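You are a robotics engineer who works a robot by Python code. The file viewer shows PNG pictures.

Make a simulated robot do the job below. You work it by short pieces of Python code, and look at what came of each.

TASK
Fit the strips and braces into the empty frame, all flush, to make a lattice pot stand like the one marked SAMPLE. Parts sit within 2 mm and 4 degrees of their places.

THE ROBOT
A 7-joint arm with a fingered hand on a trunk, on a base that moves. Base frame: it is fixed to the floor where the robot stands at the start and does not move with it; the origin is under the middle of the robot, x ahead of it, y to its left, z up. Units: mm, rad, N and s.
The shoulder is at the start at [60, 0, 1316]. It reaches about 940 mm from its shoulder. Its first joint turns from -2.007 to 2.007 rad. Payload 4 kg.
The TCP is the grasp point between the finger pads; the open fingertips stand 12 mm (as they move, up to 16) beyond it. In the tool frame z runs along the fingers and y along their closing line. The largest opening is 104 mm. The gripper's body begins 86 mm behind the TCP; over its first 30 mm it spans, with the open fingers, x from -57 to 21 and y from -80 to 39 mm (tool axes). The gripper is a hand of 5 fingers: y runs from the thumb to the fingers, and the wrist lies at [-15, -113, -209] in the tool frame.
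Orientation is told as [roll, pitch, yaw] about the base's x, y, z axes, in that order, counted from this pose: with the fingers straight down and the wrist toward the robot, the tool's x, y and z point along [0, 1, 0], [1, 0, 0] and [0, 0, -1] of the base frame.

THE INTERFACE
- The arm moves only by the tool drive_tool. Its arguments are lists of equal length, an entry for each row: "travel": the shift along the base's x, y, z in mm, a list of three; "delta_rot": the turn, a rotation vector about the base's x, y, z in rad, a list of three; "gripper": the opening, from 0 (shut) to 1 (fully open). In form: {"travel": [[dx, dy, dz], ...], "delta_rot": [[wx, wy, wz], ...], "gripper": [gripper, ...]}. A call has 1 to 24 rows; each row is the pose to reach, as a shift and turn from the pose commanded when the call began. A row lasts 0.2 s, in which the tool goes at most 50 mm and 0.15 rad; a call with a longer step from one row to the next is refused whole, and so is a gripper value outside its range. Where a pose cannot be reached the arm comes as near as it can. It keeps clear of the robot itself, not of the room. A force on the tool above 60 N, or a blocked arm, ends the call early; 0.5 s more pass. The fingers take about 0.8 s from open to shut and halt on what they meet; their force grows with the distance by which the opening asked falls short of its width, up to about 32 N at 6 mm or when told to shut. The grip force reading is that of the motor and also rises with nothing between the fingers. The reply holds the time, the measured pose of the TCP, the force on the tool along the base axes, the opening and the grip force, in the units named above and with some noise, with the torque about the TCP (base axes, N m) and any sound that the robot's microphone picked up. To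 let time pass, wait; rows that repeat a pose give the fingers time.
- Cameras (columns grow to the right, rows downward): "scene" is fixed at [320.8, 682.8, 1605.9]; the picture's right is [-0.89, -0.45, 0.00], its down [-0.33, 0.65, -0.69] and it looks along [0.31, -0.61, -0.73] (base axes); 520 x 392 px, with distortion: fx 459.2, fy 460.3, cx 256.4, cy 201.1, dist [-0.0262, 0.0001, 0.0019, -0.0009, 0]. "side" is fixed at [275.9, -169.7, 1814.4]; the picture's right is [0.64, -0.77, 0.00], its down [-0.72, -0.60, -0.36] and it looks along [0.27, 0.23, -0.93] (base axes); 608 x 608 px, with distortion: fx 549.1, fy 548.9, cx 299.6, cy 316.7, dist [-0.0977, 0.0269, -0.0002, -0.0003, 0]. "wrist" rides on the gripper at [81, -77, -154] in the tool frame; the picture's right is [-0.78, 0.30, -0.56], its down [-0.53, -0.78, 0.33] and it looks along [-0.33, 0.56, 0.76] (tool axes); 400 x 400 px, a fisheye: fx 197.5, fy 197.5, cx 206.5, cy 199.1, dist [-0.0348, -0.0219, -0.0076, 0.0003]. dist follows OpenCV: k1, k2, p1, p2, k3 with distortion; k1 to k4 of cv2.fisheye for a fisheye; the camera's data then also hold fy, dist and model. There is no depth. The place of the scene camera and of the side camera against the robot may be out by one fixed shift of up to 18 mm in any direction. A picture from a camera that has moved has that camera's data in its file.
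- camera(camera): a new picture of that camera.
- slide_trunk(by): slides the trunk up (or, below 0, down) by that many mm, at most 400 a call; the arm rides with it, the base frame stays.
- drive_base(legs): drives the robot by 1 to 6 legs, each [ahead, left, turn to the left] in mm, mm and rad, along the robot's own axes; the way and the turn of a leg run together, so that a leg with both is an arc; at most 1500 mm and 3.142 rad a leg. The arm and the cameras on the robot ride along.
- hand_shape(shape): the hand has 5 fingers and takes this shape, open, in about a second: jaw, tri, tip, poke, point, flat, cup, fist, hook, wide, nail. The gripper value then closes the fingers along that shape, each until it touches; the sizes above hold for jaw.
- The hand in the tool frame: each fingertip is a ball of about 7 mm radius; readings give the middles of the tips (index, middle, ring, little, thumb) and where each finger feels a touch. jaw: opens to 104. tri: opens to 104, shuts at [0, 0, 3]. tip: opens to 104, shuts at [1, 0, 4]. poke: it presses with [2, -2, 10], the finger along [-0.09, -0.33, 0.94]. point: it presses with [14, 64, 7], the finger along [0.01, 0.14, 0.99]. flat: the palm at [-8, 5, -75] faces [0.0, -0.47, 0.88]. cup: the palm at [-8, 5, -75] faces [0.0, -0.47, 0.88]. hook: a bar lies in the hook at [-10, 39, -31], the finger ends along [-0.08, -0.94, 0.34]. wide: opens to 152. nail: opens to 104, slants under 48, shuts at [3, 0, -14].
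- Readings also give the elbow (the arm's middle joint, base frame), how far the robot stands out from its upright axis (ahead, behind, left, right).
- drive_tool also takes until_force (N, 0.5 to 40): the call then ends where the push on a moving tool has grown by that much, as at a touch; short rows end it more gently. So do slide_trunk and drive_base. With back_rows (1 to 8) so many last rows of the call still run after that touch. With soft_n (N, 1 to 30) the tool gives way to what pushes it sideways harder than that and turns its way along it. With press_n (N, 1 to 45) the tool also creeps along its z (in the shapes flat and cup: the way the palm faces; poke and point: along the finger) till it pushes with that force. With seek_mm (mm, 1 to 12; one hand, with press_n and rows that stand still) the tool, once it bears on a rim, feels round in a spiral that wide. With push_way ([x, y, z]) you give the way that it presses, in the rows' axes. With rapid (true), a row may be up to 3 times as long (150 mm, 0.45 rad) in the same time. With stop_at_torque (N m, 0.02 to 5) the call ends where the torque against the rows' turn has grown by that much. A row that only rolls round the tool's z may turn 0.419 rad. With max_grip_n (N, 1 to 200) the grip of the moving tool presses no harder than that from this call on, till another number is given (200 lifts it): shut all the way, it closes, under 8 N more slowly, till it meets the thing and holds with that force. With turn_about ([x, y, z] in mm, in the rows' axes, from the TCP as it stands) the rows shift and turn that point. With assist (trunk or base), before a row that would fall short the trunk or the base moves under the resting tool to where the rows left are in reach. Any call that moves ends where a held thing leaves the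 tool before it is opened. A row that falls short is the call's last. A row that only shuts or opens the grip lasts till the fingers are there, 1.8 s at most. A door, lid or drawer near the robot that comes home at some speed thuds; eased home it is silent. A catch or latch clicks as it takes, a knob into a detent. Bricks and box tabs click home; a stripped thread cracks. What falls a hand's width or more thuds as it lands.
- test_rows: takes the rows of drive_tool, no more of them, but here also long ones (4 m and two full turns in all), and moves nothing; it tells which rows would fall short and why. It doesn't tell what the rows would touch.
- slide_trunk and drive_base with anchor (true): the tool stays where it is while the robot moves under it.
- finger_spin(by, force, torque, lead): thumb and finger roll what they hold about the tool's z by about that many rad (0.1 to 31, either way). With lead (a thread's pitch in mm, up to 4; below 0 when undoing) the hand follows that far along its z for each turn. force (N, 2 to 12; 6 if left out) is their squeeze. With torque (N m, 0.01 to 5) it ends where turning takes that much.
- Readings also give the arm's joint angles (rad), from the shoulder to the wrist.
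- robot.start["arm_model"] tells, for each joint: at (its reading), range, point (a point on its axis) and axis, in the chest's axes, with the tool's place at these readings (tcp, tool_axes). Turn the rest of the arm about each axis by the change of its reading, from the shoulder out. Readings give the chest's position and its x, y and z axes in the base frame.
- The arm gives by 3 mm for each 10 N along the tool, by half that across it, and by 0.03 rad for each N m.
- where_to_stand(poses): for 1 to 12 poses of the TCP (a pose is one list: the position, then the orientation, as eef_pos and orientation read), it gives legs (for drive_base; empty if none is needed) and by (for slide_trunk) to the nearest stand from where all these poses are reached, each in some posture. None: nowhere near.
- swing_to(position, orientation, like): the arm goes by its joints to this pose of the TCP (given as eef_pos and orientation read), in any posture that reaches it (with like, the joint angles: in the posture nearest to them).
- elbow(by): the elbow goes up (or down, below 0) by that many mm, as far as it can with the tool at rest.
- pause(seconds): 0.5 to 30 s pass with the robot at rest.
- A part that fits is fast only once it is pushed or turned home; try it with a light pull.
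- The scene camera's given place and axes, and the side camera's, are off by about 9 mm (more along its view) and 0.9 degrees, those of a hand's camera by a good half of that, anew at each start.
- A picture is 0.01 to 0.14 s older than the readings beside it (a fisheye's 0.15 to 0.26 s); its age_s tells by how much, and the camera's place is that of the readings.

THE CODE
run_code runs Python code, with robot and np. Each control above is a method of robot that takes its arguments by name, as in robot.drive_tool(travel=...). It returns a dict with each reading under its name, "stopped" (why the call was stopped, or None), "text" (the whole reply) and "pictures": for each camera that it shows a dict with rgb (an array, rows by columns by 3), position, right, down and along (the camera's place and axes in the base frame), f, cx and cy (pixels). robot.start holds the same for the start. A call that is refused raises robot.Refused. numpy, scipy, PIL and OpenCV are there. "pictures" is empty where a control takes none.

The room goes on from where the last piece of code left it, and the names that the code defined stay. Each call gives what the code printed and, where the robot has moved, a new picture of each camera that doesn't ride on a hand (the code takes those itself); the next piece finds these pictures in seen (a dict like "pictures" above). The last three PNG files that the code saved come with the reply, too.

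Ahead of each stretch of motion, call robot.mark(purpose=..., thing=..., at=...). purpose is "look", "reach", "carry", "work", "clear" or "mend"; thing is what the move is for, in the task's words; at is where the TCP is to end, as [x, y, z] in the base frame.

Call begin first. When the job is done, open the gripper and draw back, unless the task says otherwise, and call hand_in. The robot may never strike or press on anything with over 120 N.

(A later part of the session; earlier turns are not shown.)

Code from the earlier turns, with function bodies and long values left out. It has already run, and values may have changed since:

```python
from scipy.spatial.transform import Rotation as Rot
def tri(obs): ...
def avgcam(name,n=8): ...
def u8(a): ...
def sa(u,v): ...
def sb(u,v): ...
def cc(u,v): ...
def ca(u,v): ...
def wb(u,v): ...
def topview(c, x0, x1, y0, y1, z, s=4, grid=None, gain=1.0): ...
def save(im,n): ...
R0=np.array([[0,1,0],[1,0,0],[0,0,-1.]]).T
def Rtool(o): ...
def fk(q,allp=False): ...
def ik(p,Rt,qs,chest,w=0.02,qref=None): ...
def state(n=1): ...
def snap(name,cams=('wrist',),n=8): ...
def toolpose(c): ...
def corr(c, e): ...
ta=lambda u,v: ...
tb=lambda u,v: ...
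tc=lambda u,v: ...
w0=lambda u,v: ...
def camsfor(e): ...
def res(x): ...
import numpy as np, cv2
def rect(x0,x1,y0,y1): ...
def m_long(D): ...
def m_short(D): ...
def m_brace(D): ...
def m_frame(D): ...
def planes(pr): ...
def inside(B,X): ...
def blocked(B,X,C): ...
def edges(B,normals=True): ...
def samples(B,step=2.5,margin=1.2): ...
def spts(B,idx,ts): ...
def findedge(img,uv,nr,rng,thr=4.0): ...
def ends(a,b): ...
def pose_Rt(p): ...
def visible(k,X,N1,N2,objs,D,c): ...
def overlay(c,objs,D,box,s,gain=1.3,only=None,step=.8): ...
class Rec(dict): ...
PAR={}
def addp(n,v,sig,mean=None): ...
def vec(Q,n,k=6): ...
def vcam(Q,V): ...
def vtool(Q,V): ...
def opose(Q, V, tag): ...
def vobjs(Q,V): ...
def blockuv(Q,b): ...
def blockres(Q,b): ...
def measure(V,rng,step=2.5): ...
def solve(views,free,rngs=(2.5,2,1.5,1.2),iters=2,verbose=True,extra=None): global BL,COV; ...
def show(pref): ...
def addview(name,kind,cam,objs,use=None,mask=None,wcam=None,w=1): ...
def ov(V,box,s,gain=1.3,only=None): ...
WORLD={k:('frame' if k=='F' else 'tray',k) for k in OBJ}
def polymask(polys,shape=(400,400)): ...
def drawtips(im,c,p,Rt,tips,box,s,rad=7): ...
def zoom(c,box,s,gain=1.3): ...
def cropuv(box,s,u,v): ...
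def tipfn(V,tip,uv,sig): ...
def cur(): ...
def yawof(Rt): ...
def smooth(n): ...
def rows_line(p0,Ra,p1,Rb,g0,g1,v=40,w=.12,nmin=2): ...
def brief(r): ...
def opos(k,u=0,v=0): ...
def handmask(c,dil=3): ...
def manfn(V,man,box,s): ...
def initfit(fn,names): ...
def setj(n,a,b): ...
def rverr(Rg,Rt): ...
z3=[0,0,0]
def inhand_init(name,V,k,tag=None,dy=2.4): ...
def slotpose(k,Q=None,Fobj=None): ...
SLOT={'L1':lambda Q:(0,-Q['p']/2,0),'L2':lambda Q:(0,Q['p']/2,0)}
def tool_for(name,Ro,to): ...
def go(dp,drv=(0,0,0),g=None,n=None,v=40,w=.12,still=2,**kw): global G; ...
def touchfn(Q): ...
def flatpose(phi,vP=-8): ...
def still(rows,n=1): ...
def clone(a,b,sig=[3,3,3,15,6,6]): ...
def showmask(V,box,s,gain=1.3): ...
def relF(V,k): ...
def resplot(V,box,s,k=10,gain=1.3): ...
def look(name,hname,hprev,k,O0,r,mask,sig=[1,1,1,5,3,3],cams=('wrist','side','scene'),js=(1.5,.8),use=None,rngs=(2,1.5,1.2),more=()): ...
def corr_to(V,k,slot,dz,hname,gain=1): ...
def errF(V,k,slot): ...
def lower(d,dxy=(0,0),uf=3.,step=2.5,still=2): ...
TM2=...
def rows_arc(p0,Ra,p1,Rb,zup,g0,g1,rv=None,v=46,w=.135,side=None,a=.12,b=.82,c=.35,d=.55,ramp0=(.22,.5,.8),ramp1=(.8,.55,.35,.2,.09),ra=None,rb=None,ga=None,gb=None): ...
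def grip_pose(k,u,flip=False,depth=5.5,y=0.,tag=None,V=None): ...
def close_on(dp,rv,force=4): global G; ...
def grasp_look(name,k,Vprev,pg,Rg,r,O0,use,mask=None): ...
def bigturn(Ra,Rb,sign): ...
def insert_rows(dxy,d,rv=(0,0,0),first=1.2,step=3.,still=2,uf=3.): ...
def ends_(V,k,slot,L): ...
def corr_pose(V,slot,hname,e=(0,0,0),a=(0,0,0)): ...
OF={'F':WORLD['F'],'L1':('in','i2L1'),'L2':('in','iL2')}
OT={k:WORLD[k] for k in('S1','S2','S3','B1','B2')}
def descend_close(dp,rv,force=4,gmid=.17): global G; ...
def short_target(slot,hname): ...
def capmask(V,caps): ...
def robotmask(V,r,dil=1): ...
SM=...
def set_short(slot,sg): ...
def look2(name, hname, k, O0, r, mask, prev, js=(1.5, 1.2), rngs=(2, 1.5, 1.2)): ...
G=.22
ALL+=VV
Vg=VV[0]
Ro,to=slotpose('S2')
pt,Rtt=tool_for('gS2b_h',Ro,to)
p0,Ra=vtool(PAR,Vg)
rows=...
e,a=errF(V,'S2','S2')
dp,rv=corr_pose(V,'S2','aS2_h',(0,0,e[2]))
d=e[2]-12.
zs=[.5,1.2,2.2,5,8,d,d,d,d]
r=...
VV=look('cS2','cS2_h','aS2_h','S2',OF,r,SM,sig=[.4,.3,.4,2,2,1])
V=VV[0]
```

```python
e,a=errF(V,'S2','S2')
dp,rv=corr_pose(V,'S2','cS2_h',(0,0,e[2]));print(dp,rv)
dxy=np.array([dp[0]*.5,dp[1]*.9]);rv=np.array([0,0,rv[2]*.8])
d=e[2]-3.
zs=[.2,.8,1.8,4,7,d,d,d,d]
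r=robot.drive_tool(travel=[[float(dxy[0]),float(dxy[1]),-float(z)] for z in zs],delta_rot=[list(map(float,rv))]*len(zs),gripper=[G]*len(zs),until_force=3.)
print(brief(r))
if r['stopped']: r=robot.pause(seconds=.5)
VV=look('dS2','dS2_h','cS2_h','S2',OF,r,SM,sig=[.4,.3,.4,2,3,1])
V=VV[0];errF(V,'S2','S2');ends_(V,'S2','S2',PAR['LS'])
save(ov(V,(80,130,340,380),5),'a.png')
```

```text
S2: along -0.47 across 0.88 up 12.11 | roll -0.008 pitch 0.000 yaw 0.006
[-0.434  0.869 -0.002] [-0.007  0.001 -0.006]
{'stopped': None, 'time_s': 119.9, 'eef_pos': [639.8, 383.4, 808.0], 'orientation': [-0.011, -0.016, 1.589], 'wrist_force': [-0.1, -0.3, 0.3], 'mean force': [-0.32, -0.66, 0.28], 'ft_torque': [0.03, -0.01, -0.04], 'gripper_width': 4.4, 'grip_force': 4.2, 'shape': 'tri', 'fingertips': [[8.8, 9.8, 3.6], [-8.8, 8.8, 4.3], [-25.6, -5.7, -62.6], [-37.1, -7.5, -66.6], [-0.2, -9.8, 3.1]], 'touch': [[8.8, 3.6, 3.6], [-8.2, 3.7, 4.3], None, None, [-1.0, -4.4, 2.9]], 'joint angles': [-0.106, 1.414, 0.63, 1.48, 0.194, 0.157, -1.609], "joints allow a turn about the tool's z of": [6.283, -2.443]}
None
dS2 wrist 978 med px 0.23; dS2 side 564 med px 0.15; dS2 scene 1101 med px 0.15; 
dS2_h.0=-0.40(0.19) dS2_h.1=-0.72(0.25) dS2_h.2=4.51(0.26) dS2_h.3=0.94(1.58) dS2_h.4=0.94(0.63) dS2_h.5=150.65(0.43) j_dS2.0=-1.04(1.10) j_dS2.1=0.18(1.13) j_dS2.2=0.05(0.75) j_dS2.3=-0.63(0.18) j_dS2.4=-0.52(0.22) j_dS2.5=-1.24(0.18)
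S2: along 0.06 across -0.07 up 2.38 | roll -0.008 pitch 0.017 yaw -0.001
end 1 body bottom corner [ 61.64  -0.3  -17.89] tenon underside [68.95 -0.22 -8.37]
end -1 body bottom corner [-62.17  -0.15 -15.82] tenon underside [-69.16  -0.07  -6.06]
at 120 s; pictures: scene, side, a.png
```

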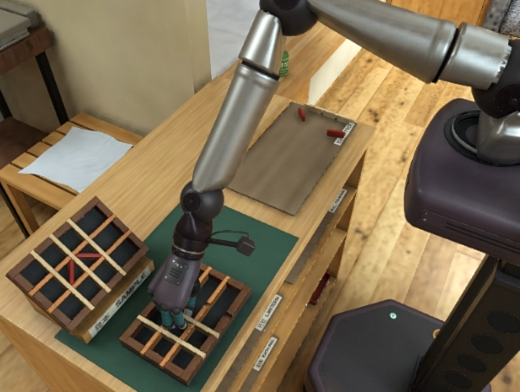

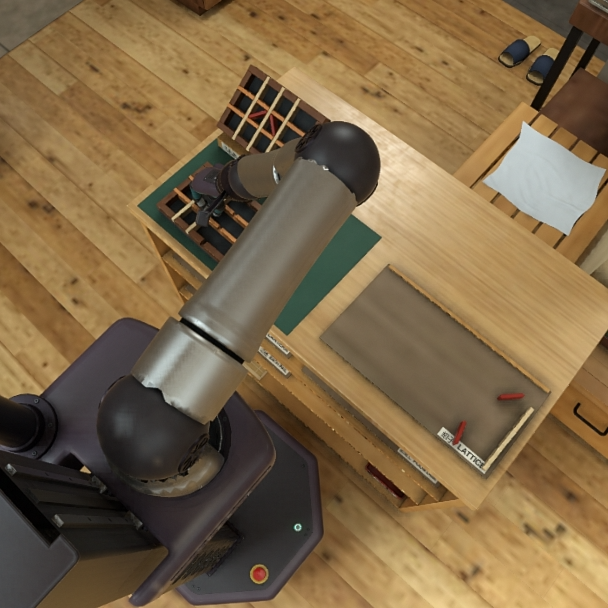

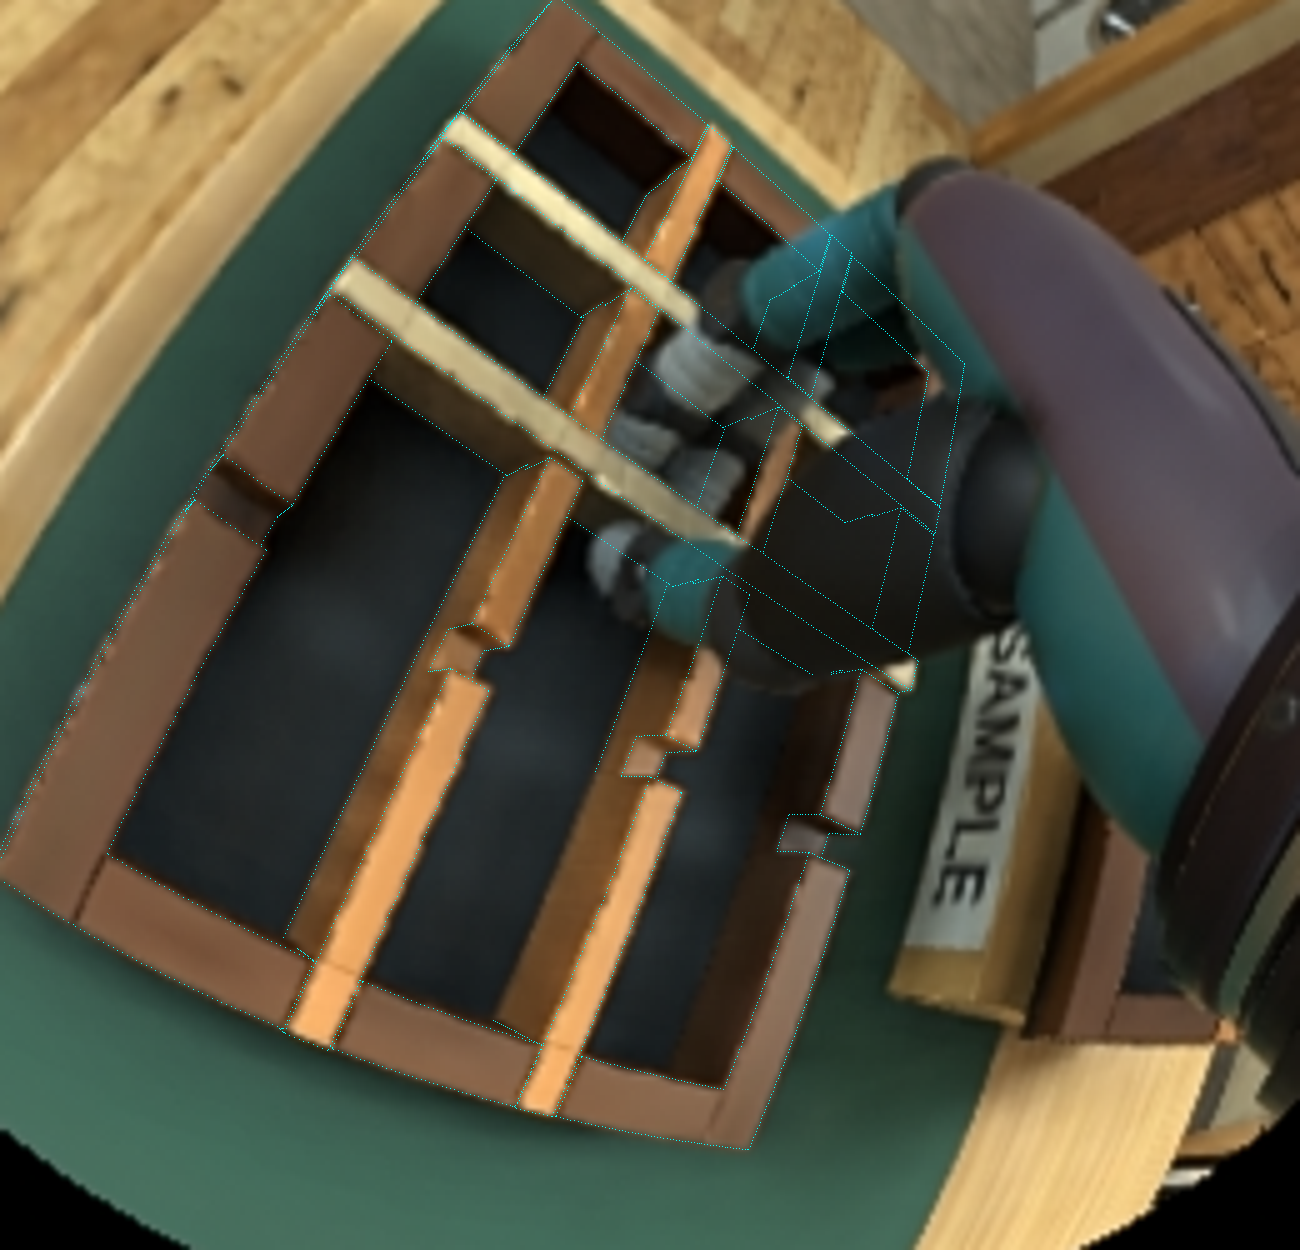

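```python
def release(slot,thing,prefix='e',g=.18):
    global G
    p,_=cur()
    robot.mark(purpose='clear',thing=thing,at=list(map(float,p+[0,0,4])))
    r=robot.drive_tool(travel=[[0,0,0],[0,0,0],[0,0,1.],[0,0,3.],[0,0,4.],[0,0,4.]],delta_rot=[z3]*6,gripper=[g*.55,g*.83,g,g,g,g]);G=g
    print(brief(r))
    u,v,a=SLOT[slot](PAR)
    for i,(x,s) in enumerate(zip([u,v,0,0,0,a*100],[1,1,3,2,3,1])): addp(f'i{slot}.{i}',x,s)
    O=dict(OF);O[slot]=('in','i'+slot)
    VV=look(prefix+slot,None,None,None,O,r,TM2,more=('i'+slot,))
    errF(VV[0],slot,slot);return VV,r
VV,r=release('S2','short strip');V=VV[0]
save(ov(V,(80,130,340,380),5),'a.png')
p0,Ra=cur()
for flip in (True,False):
    pg,Rg=grip_pose('S3',0,flip,depth=5.0,y=-.6);print(pg,yawof(Rg))
    rows=rows_arc(p0,Ra,pg+[0,0,22],Rg,858,G,.22,rv=None if flip else bigturn(Ra,Rg,-1),a=.11,b=.93,c=.22,d=.65,ramp0=(.12,.3,.6,.85),ramp1=(.75,.45,.2))
    n=len(rows['travel']);idx=np.unique(np.linspace(0,n-1,min(n,23)).round().astype(int))
    rr={k:[v[i] for i in idx] for k,v in rows.items()};rr={k:v+[v[-1]] for k,v in rr.items()};rr['travel'][-1]=list(map(float,pg-p0))
    print(n,robot.test_rows(**rr)['text'][:600])
```

```text
{'stopped': None, 'time_s': 121.9, 'eef_pos': [638.2, 383.9, 811.9], 'orientation': [-0.011, -0.016, 1.589], 'wrist_force': [0.2, 0.4, 0.0], 'ft_torque': [0.01, -0.01, -0.02], 'gripper_width': 18.1, 'grip_force': 0.1, 'shape': 'tri', 'fingertips': [[8.7, 15.9, 3.1], [-9.1, 17.8, 3.8], [-25.1, -6.8, -55.2], [-35.4, -9.8, -61.7], [0.4, -18.1, 2.6]], 'joint angles': [-0.106, 1.403, 0.632, 1.491, 0.195, 0.157, -1.604], "joints allow a turn about the tool's z of": [6.283, -2.443]}
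None
eS2 wrist 948 med px 0.25; eS2 side 531 med px 0.13; eS2 scene 1082 med px 0.14; 
iS2.0=10.10(0.30) iS2.1=-0.01(0.43) iS2.2=0.20(0.54) iS2.3=-0.25(1.82) iS2.4=0.28(1.10) iS2.5=156.93(0.61) j_eS2.0=-0.44(1.11) j_eS2.1=1.16(1.14) j_eS2.2=-0.26(0.75) j_eS2.3=-0.49(0.19) j_eS2.4=-0.37(0.23) j_eS2.5=-2.09(0.18)
S2: along -0.13 across -0.04 up 0.20 | roll -0.003 pitch 0.003 yaw -0.001
[ 638.532 -362.142  801.137] [0.    0.    1.514]
21 every row is in reach
fingertips at the last pose, as now bent (base frame): [[632.0, -345.0, 796.0], [650.0, -345.0, 796.0], [664.0, -370.0, 855.0], [675.0, -372.0, 862.0], [639.0, -379.0, 797.0]]
[ 638.463 -363.34   801.137] [ 0.     0.    -1.628]
28 every row is in reach
fingertips at the last pose, as now bent (base frame): [[648.0, -379.0, 796.0], [630.0, -379.0, 796.0], [616.0, -354.0, 855.0], [605.0, -352.0, 862.0], [641.0, -345.0, 797.0]]
at 122 s; pictures: scene, side, a.png
```

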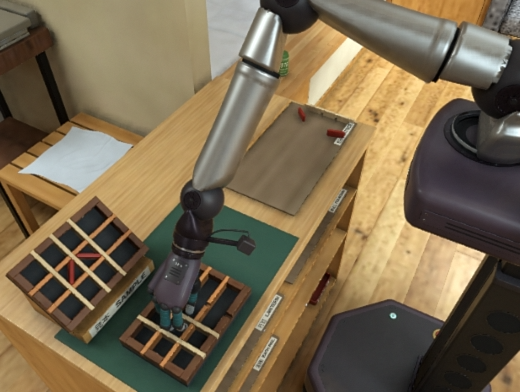

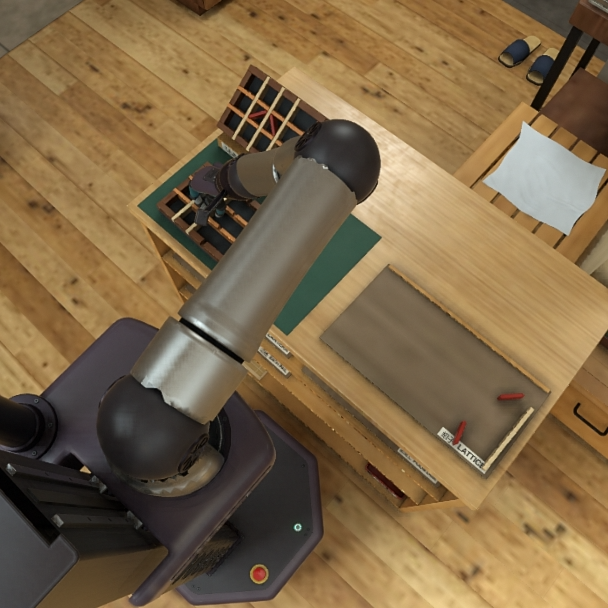

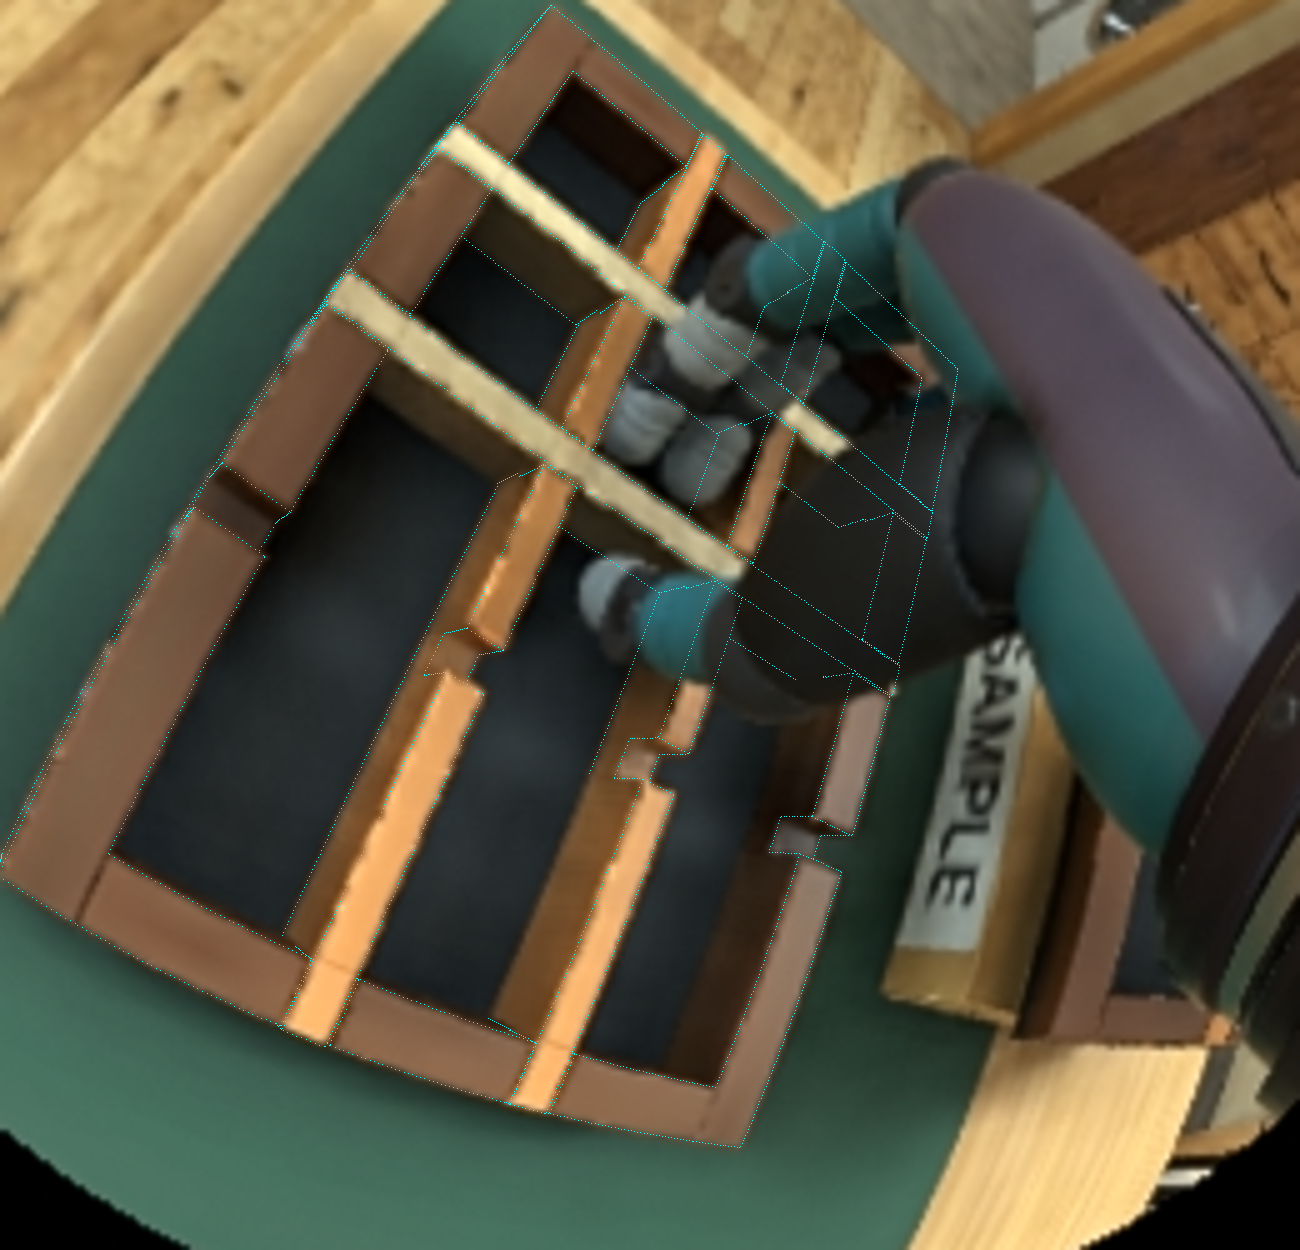

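```python
OF['S2']=('in','iS2');ALL+=VV
pg,Rg=grip_pose('S3',0,True,depth=5.0,y=-.6)
rows=still(rows_arc(p0,Ra,pg+[0,0,22],Rg,858,G,.2,a=.11,b=.93,c=.22,d=.68,ramp0=(.12,.3,.6,.85),ramp1=(.75,.45,.2)),3)
print(np.array(rows['travel']).round(1)[[0,1,2,3,-8,-7,-6,-5,-4]]+p0.round(1),len(rows['travel']))
robot.mark(purpose='reach',thing='short strip',at=list(map(float,pg)))
r=robot.drive_tool(**rows);G=.2;print(brief(r))
VV=look('hS3',None,None,None,OT,r,TM2,cams=('wrist','side'),js=(2,1),rngs=(4,3,2,1.5,1.2))
V=VV[0];p,Rt=vtool(PAR,V);print(p,pg-p,rverr(Rg,Rt))
save(ov(V,(60,100,360,380),4),'a.png')
```

```text
[[ 637.8  382.5  818.5]
 [ 637.8  382.5  832.2]
 [ 637.8  368.5  853.5]
 [ 637.8  330.4  858. ]
 [ 638.4 -262.4  854.6]
 [ 638.4 -307.5  847.9]
 [ 638.5 -340.6  839.5]
 [ 638.5 -359.3  831.2]
 [ 638.5 -362.1  823.2]] 24
{'stopped': None, 'time_s': 127.5, 'eef_pos': [640.4, -360.1, 823.6], 'orientation': [-0.007, 0.007, 1.511], 'wrist_force': [-0.6, 0.2, -0.4], 'mean force': [0.05, 0.12, -0.07], 'ft_torque': [-0.02, -0.03, -0.03], 'gripper_width': 18.8, 'grip_force': 0.0, 'shape': 'tri', 'fingertips': [[9.2, 17.1, 3.4], [-9.3, 17.8, 4.0], [-25.1, -6.8, -55.2], [-35.4, -9.8, -61.7], [0.4, -18.1, 2.6]], 'joint angles': [1.07, 1.593, 0.541, 0.675, -0.148, 1.41, -2.391], "joints allow a turn about the tool's z of": [6.283, -0.873]}
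None
hS3 wrist 206 med px 0.29; hS3 side 160 med px 0.18; 
j_hS3.0=-0.37(1.79) j_hS3.1=0.44(1.85) j_hS3.2=1.00(1.79) j_hS3.3=-1.11(0.48) j_hS3.4=-0.45(0.41) j_hS3.5=-0.07(0.62)
[ 638.859 -361.864  823.934] [ -0.327  -0.278 -22.797] [0.005 0.005 0.003]
at 128 s; pictures: scene, side, a.png
```

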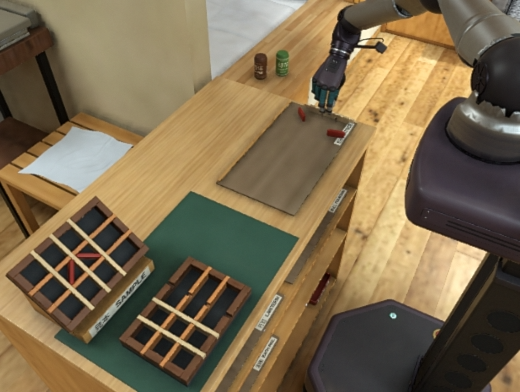

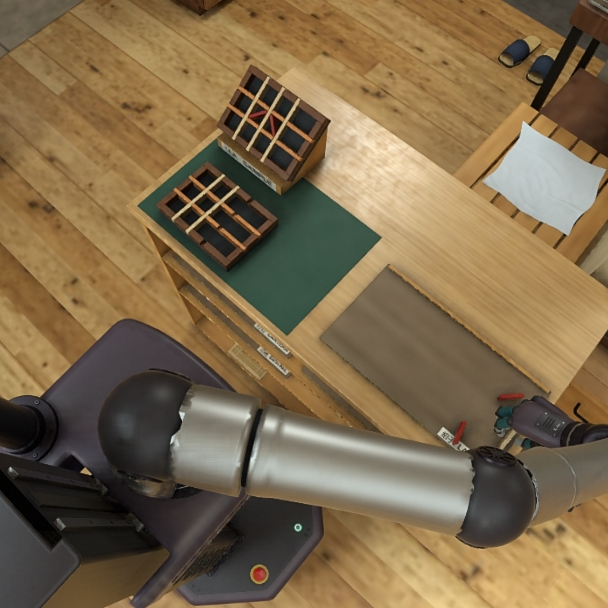

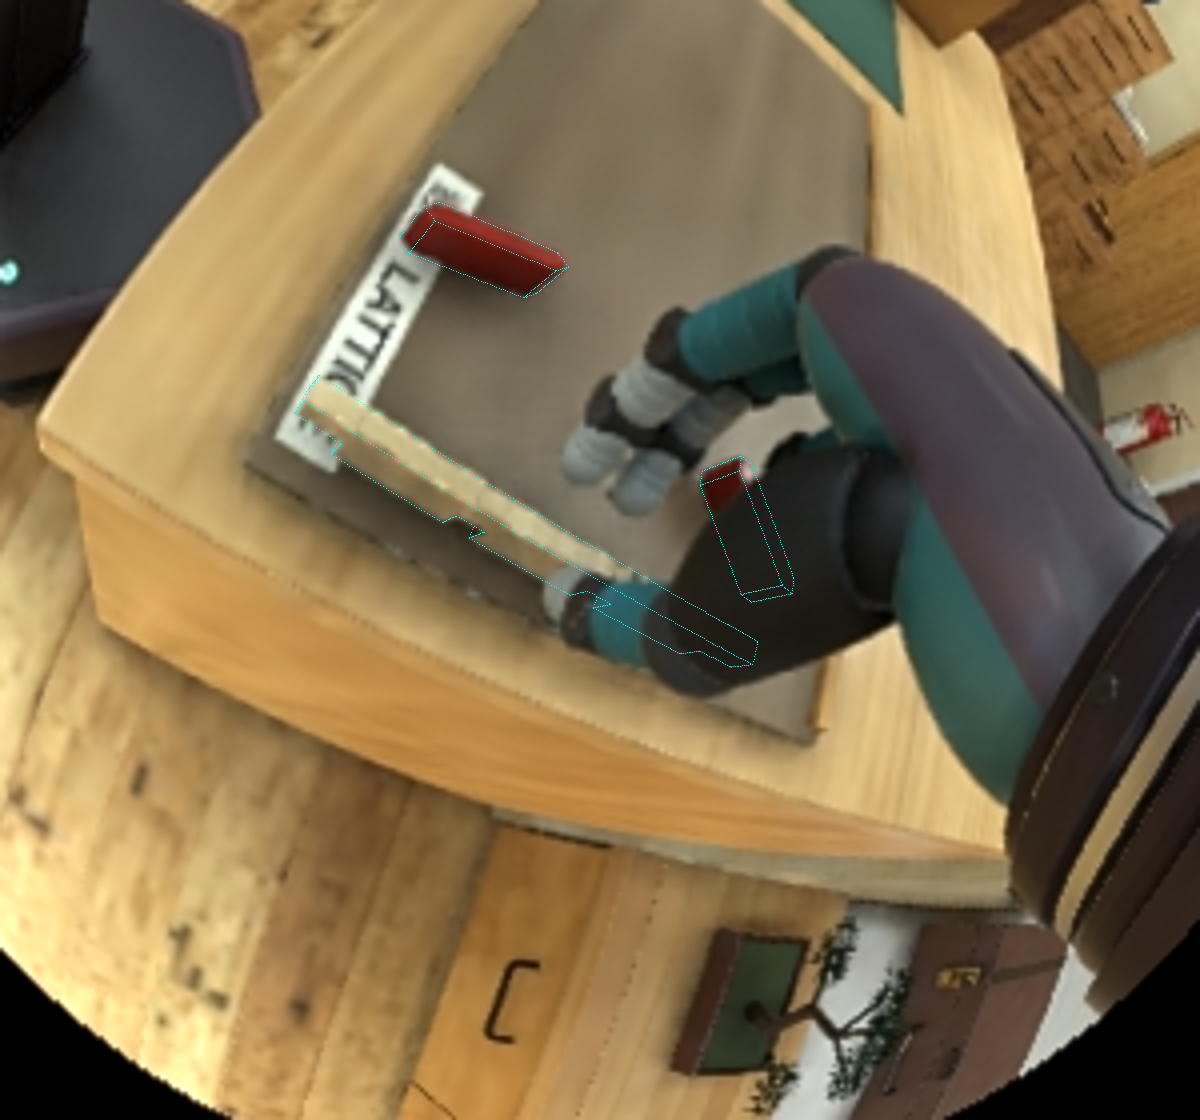

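```python
ALL+=VV
Vp=V
r=descend_close(pg-p,rverr(Rg,Rt));print(brief(r))
O=dict(OT);O.pop('S3')
def grasp_look2(name,k,Vprev,pg,Rg,r,O0,mask,cams=('wrist',)):
    Rb=Rg@R0.T;R,t=opose(PAR,Vprev,WORLD[k]);x=np.r_[Rb.T@(t-pg),100*Rot.from_matrix(Rb.T@R).as_euler('xyz')]
    for i in range(6): addp(f'{name}_0.{i}',x[i],1)
    ft=np.array(r['fingertips']);PAR[f'{name}_0.5']-=100*(ft[0,1]-ft[1,1])/17.5*(r['shape']=='tri')*.8
    return look(name,name+'_h',name+'_0',k,O0,r,mask,sig=[2,2,1,6,1.5,5],cams=cams,rngs=(5,4,3,2,1.5,1.2))
VV=grasp_look2('gS3','S3',Vp,pg,Rg,r,O,SM)
Vg=VV[0];print(vec(PAR,'gS3_h').round(2))
save(ov(Vg,(110,140,310,290),6),'a.png')
```

```text
{'stopped': None, 'time_s': 130.3, 'eef_pos': [639.9, -362.2, 801.0], 'orientation': [-0.002, -0.002, 1.51], 'wrist_force': [0.2, -1.1, 2.0], 'mean force': [0.0, -0.19, 2.38], 'ft_torque': [-0.05, -0.01, -0.01], 'gripper_width': 5.9, 'grip_force': 3.6, 'shape': 'tri', 'fingertips': [[9.1, 8.9, 3.6], [-8.4, 9.2, 3.9], [-24.4, -6.5, -60.3], [-36.3, -8.5, -66.1], [0.4, -11.3, 3.2]], 'touch': [[8.1, 3.5, 3.6], [-8.6, 2.8, 3.4], None, None, [1.1, -7.9, 6.7]], 'joint angles': [1.051, 1.667, 0.536, 0.583, -0.148, 1.435, -2.41], "joints allow a turn about the tool's z of": [6.283, -0.698]}
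None
gS3 wrist 198 med px 0.24; 
gS3_h.0=-0.29(0.55) gS3_h.1=1.46(0.50) gS3_h.2=4.97(0.91) gS3_h.3=-0.69(2.09) gS3_h.4=0.04(1.45) gS3_h.5=-157.11(0.94) j_gS3.0=0.89(1.39) j_gS3.1=-0.05(1.45) j_gS3.2=0.15(1.44) j_gS3.3=-0.16(0.45) j_gS3.4=0.77(0.60) j_gS3.5=0.97(0.59)
[  -0.29    1.46    4.97   -0.69    0.04 -157.11]
at 130 s; pictures: scene, side, a.png
```

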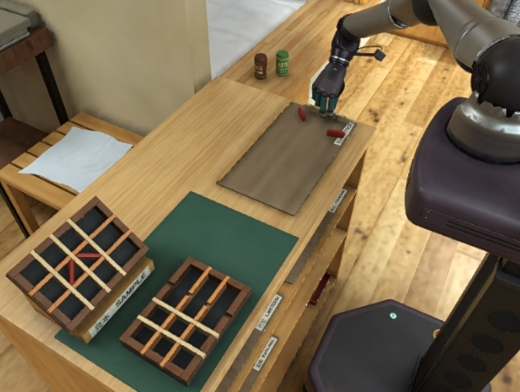

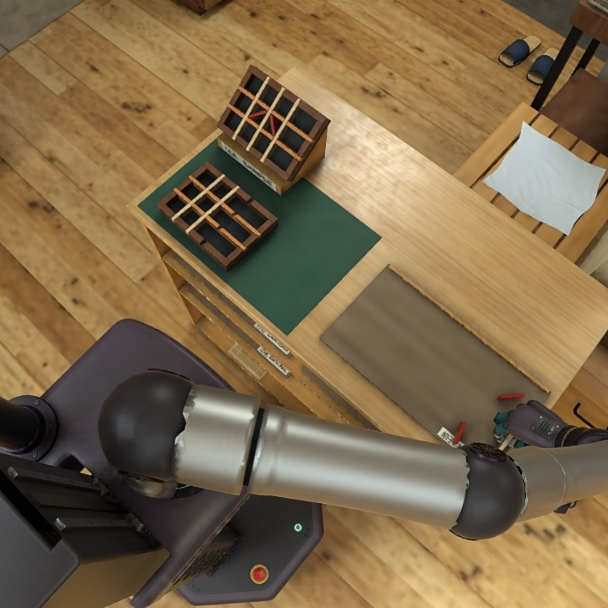

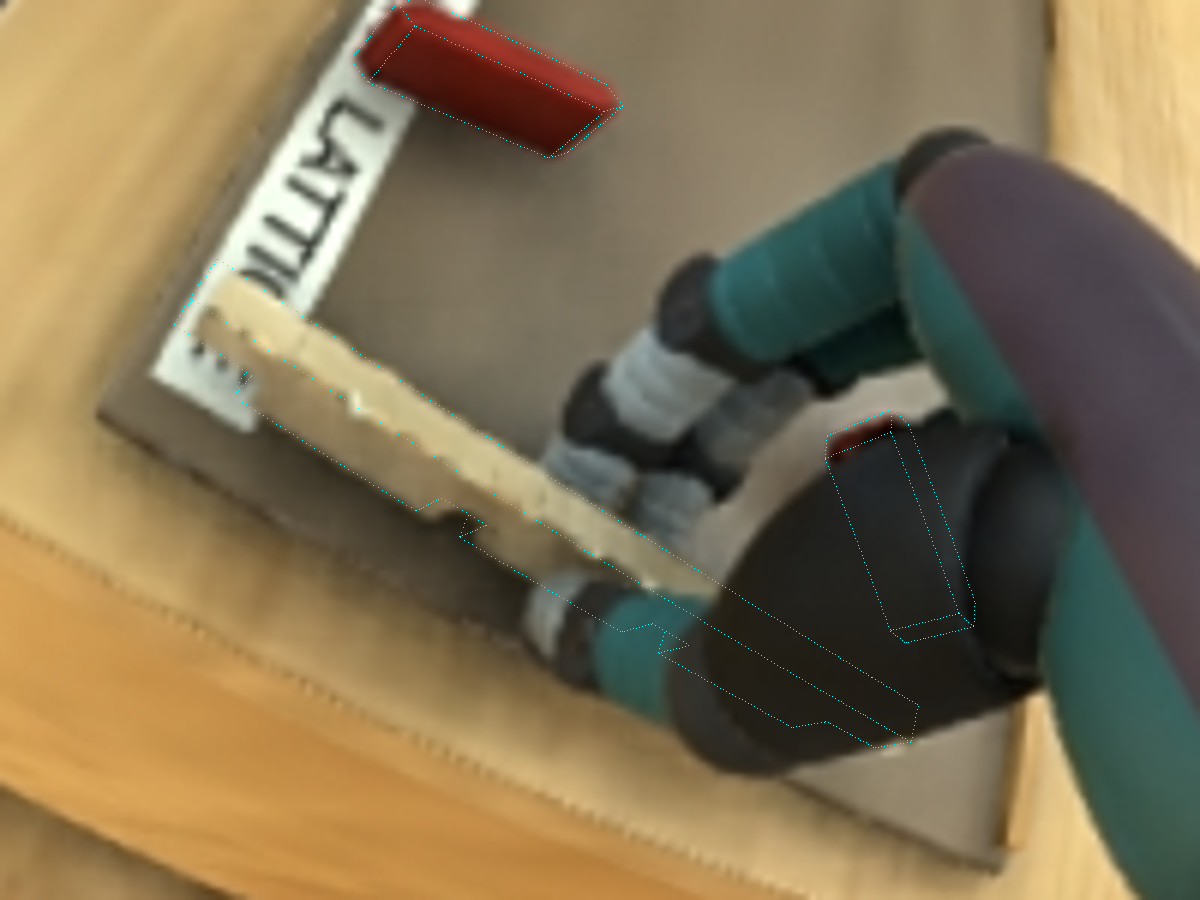

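```python
OT.pop('S3',None)
pt,Rtt=short_target('S3','gS3_h');set_short('S3',int(np.sign(SLOT['S3'](PAR)[2])))
Ro,to=slotpose('S3');pt,Rtt=tool_for('gS3_h',Ro,to);print(pt,yawof(Rtt))
robot.mark(purpose='carry',thing='short strip',at=list(map(float,pt)))
zs=[.8,1.5,2.5,4.,5.,5.]
r=robot.drive_tool(travel=[[0,0,z] for z in zs],delta_rot=[z3]*len(zs),gripper=[0]*len(zs));print(brief(r))
VV=look('g2S3','g2S3_h','gS3_h','S3',dict(OT),r,SM,sig=[1,1,1,5,2,3],cams=('wrist',),rngs=(4,3,2,1.5,1.2))
Vg=VV[0]
save(ov(Vg,(110,140,310,290),6),'a.png')
```

```text
[637.989 337.529 804.835] [-0.    -0.007  1.524]
{'stopped': None, 'time_s': 131.9, 'eef_pos': [639.1, -362.7, 804.1], 'orientation': [-0.002, -0.003, 1.51], 'wrist_force': [-0.4, 0.8, -0.6], 'ft_torque': [-0.01, 0.01, -0.02], 'gripper_width': 5.9, 'grip_force': 4.4, 'shape': 'tri', 'fingertips': [[9.1, 8.9, 3.6], [-8.4, 9.2, 3.9], [-24.8, -5.5, -61.8], [-37.6, -7.4, -68.8], [0.4, -11.3, 3.2]], 'touch': [[8.3, 3.4, 3.8], [-8.2, 3.1, 4.8], None, None, [0.2, -5.3, 3.0]], 'joint angles': [1.054, 1.655, 0.536, 0.593, -0.148, 1.436, -2.409], "joints allow a turn about the tool's z of": [6.283, -0.698]}
None
g2S3 wrist 200 med px 0.27; 
g2S3_h.0=-0.10(0.51) g2S3_h.1=2.05(0.46) g2S3_h.2=5.14(0.84) g2S3_h.3=-1.92(2.05) g2S3_h.4=0.82(1.80) g2S3_h.5=-159.12(1.13) j_g2S3.0=0.75(1.39) j_g2S3.1=0.05(1.44) j_g2S3.2=0.25(1.44) j_g2S3.3=-0.31(0.45) j_g2S3.4=0.67(0.60) j_g2S3.5=0.78(0.60)
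at 132 s; pictures: scene, side, a.png
```

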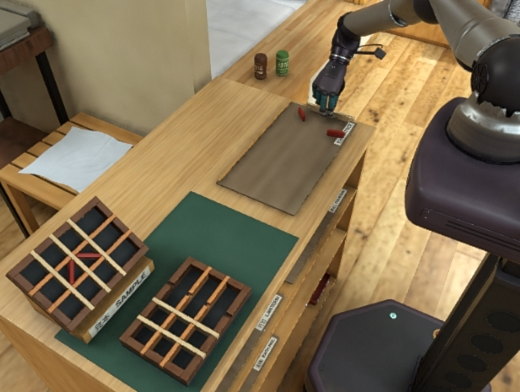

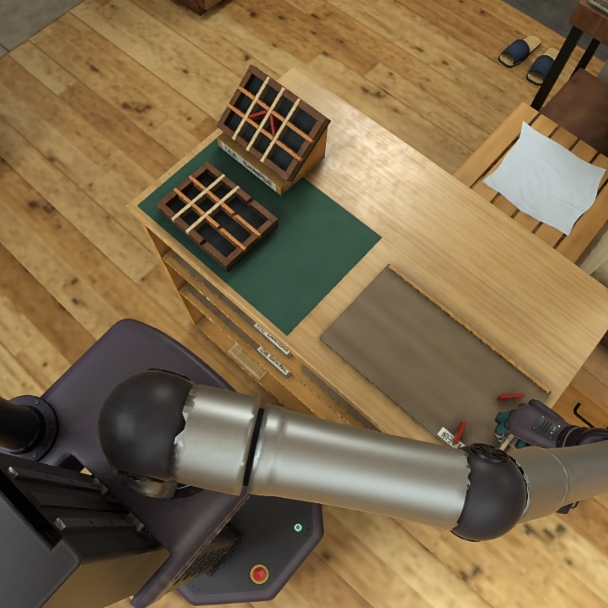

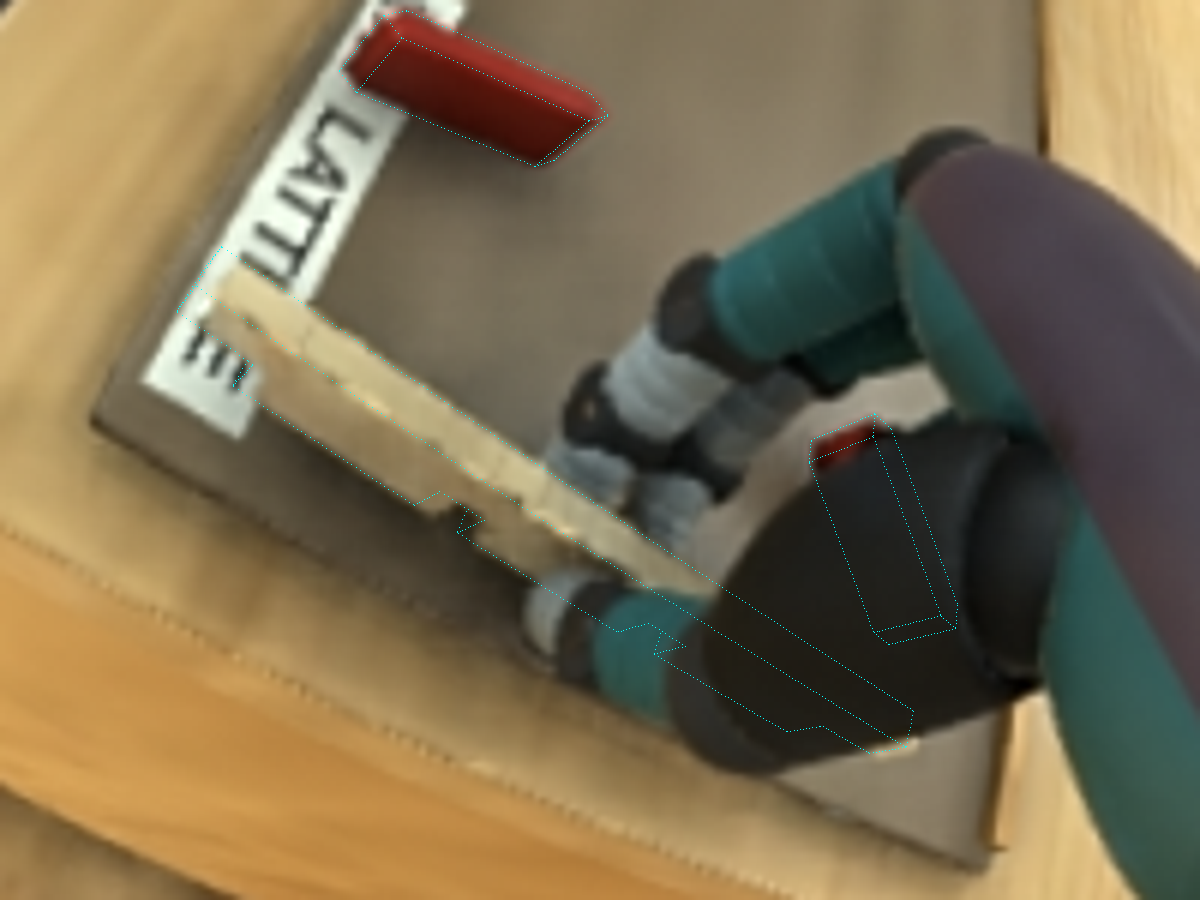

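```python
p0,Ra=vtool(PAR,Vg)
rows=still(rows_arc(p0,Ra,pt+[0,0,24.],Rtt,846,0,0,v=42,a=.12,b=.92,c=.23,d=.75,ramp0=(.2,.5,.8),ramp1=(.75,.45,.2)),3)
print(len(rows['travel']),(np.array(rows['travel'])+p0).round(1)[[0,1,2,3,-7,-6,-5,-4]])
r=robot.drive_tool(**rows);print(brief(r))
VV=look('aS3','aS3_h','gS3_h','S3',OF,r,SM,sig=[2,1,1,4,3,2],rngs=(4,3,2,1.5,1.2));HV=list(VV)
V=VV[0];errF(V,'S3','S3');ends_(V,'S3','S3',PAR['LS'])
save(ov(V,(80,130,340,380),5),'a.png')
```

```text
24 [[ 638.  -364.   814. ]
 [ 638.  -361.6  834.1]
 [ 638.  -331.9  845.9]
 [ 638.  -290.7  846. ]
 [ 638.   286.4  844.9]
 [ 638.   317.1  841.1]
 [ 638.   334.8  835.8]
 [ 638.   337.5  828.8]]
{'stopped': None, 'time_s': 137.6, 'eef_pos': [639.2, 337.6, 828.8], 'orientation': [0.002, 0.001, 1.528], 'wrist_force': [1.2, -0.5, -0.6], 'mean force': [0.05, 0.15, -0.12], 'ft_torque': [-0.02, 0.01, 0.01], 'gripper_width': 4.2, 'grip_force': 4.1, 'shape': 'tri', 'fingertips': [[9.1, 8.9, 3.6], [-8.6, 9.1, 4.8], [-24.8, -5.5, -61.8], [-37.6, -7.4, -68.8], [0.2, -10.1, 3.2]], 'touch': [[9.7, 3.4, 3.5], [-9.3, 3.7, 2.6], None, None, [0.3, -4.4, 2.9]], 'joint angles': [0.009, 1.347, 0.646, 1.607, 0.08, 0.124, -1.494], "joints allow a turn about the tool's z of": [6.283, -2.618]}
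None
aS3 wrist 1023 med px 0.24; aS3 side 776 med px 0.14; aS3 scene 1301 med px 0.13; 
aS3_h.0=-0.22(0.34) aS3_h.1=-0.55(0.40) aS3_h.2=6.02(0.57) aS3_h.3=-4.79(1.78) aS3_h.4=-0.65(1.17) aS3_h.5=-156.28(0.68) j_aS3.0=-0.07(1.09) j_aS3.1=-0.48(1.23) j_aS3.2=0.79(0.81) j_aS3.3=-0.13(0.24) j_aS3.4=0.18(0.23) j_aS3.5=-0.34(0.24)
S3: along 2.05 across 0.09 up 23.58 | roll -0.049 pitch -0.003 yaw 0.011
end 1 body bottom corner [64.02 -0.17  4.53] tenon underside [71.14  0.38 14.18]
end -1 body bottom corner [-59.8   -1.54   4.2 ] tenon underside [-66.98  -1.15  13.81]
at 138 s; pictures: scene, side, a.png
```

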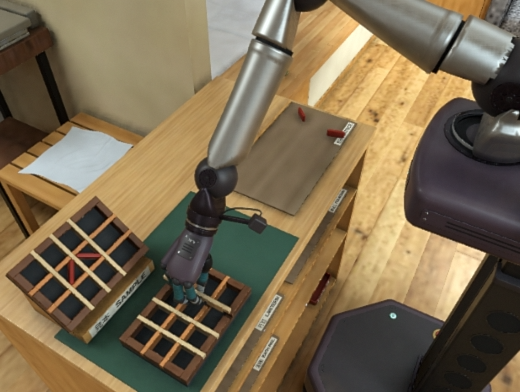

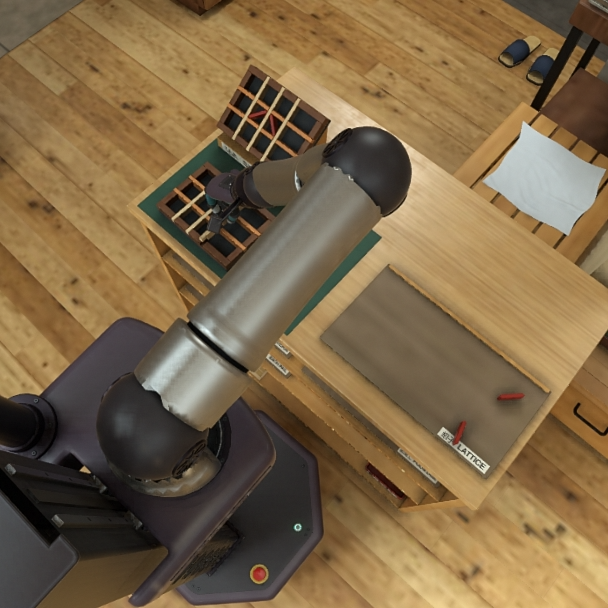

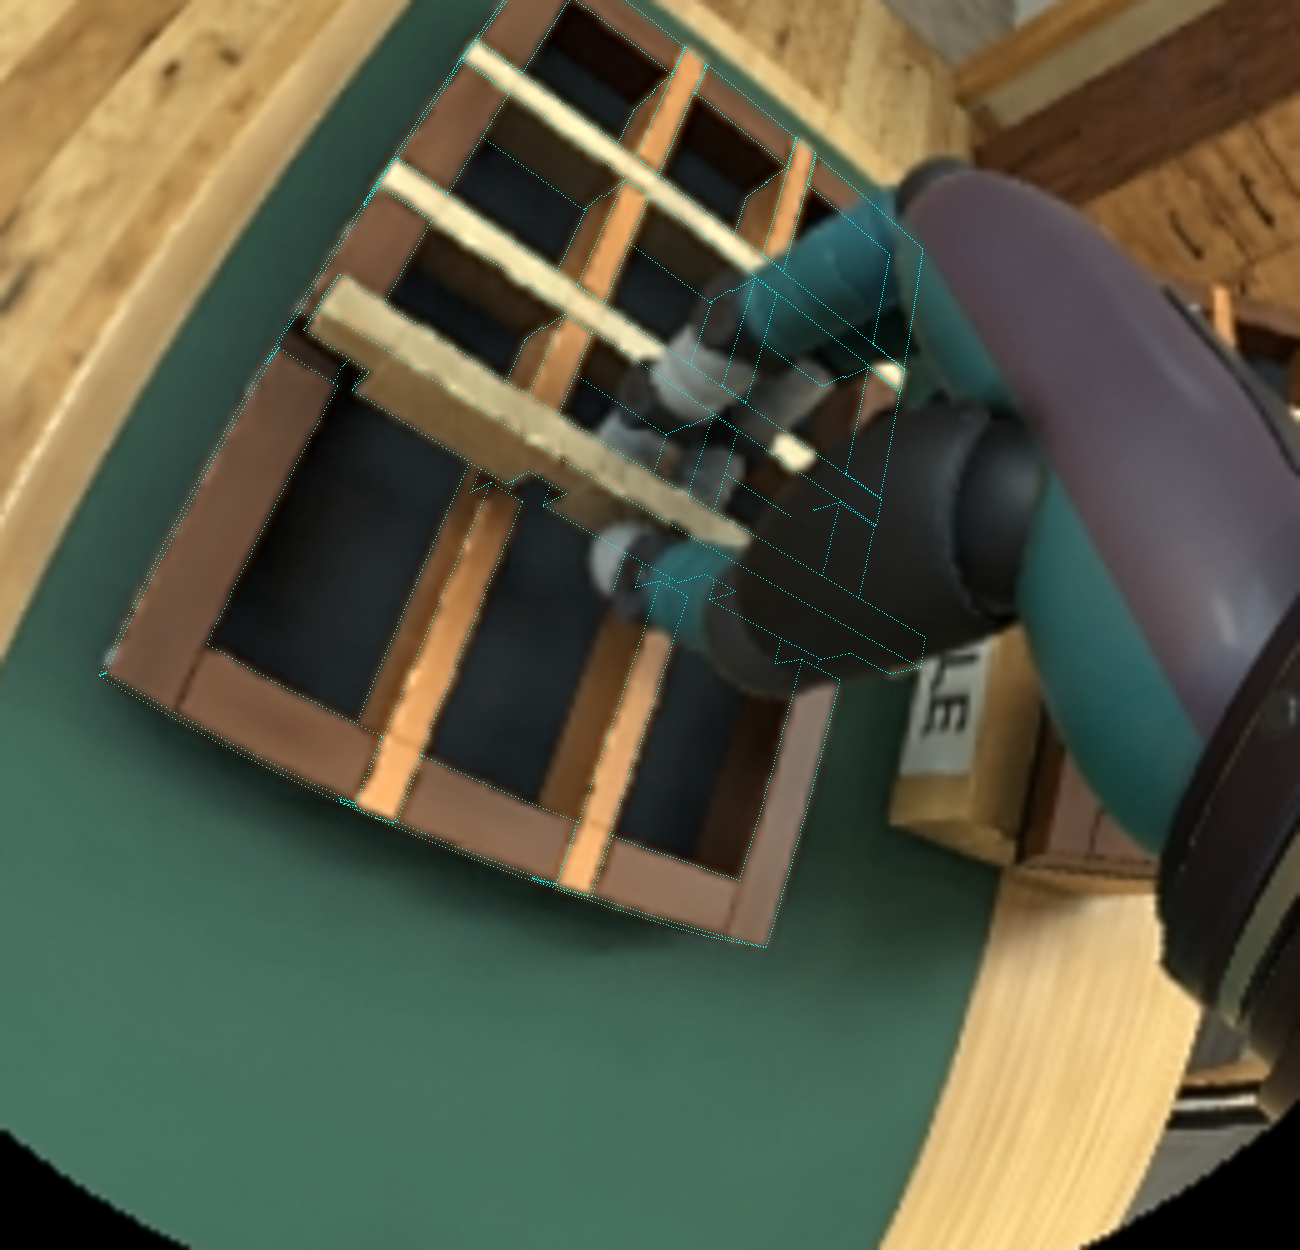

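```python
dp,rv=corr_pose(V,'S3','aS3_h',(0,0,21.8),(-.008,0,0));print(dp,rv)
r=go(dp,rv,n=3,still=3);print(brief(r))
VV=look2('bS3','aS3_h','S3',OF,r,SM,HV);HV+=VV
V=VV[0];errF(V,'S3','S3');ends_(V,'S3','S3',PAR['LS'])
save(ov(V,(80,130,340,380),5),'a.png')
```

```text
[-2.052  0.263 -1.767] [ 0.041  0.001 -0.011]
{'stopped': None, 'time_s': 138.9, 'eef_pos': [637.5, 339.1, 825.9], 'orientation': [0.005, -0.042, 1.519], 'wrist_force': [0.7, -0.2, 0.2], 'mean force': [-0.01, 0.26, -0.23], 'ft_torque': [0.02, 0.01, 0.0], 'gripper_width': 4.2, 'grip_force': 4.0, 'shape': 'tri', 'fingertips': [[9.1, 8.9, 3.6], [-8.6, 9.1, 4.8], [-24.8, -5.5, -61.8], [-37.6, -7.4, -68.8], [0.2, -10.1, 3.2]], 'touch': [[8.9, 3.0, 4.0], [-9.3, 4.2, 2.7], None, None, [0.0, -4.2, 2.3]], 'joint angles': [0.061, 1.393, 0.693, 1.614, 0.061, 0.106, -1.527], "joints allow a turn about the tool's z of": [5.236, -2.618]}
None
aS3_h.0=-0.17(0.21) aS3_h.1=-0.83(0.28) aS3_h.2=6.04(0.35) aS3_h.3=-5.19(1.33) aS3_h.4=-0.80(0.68) aS3_h.5=-156.26(0.39) j_bS3.0=-0.57(1.11) j_bS3.1=-1.42(1.25) j_bS3.2=0.19(0.83) j_bS3.3=-0.06(0.24) j_bS3.4=0.09(0.23) j_bS3.5=-0.23(0.25)
S3: along 0.49 across 1.00 up 21.46 | roll -0.009 pitch -0.001 yaw 0.002
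end 1 body bottom corner [62.44  0.95  2.3 ] tenon underside [69.57  1.05 11.95]
end -1 body bottom corner [-61.39   0.71   2.13] tenon underside [-68.56   0.78  11.76]
at 139 s; pictures: scene, side, a.png
```

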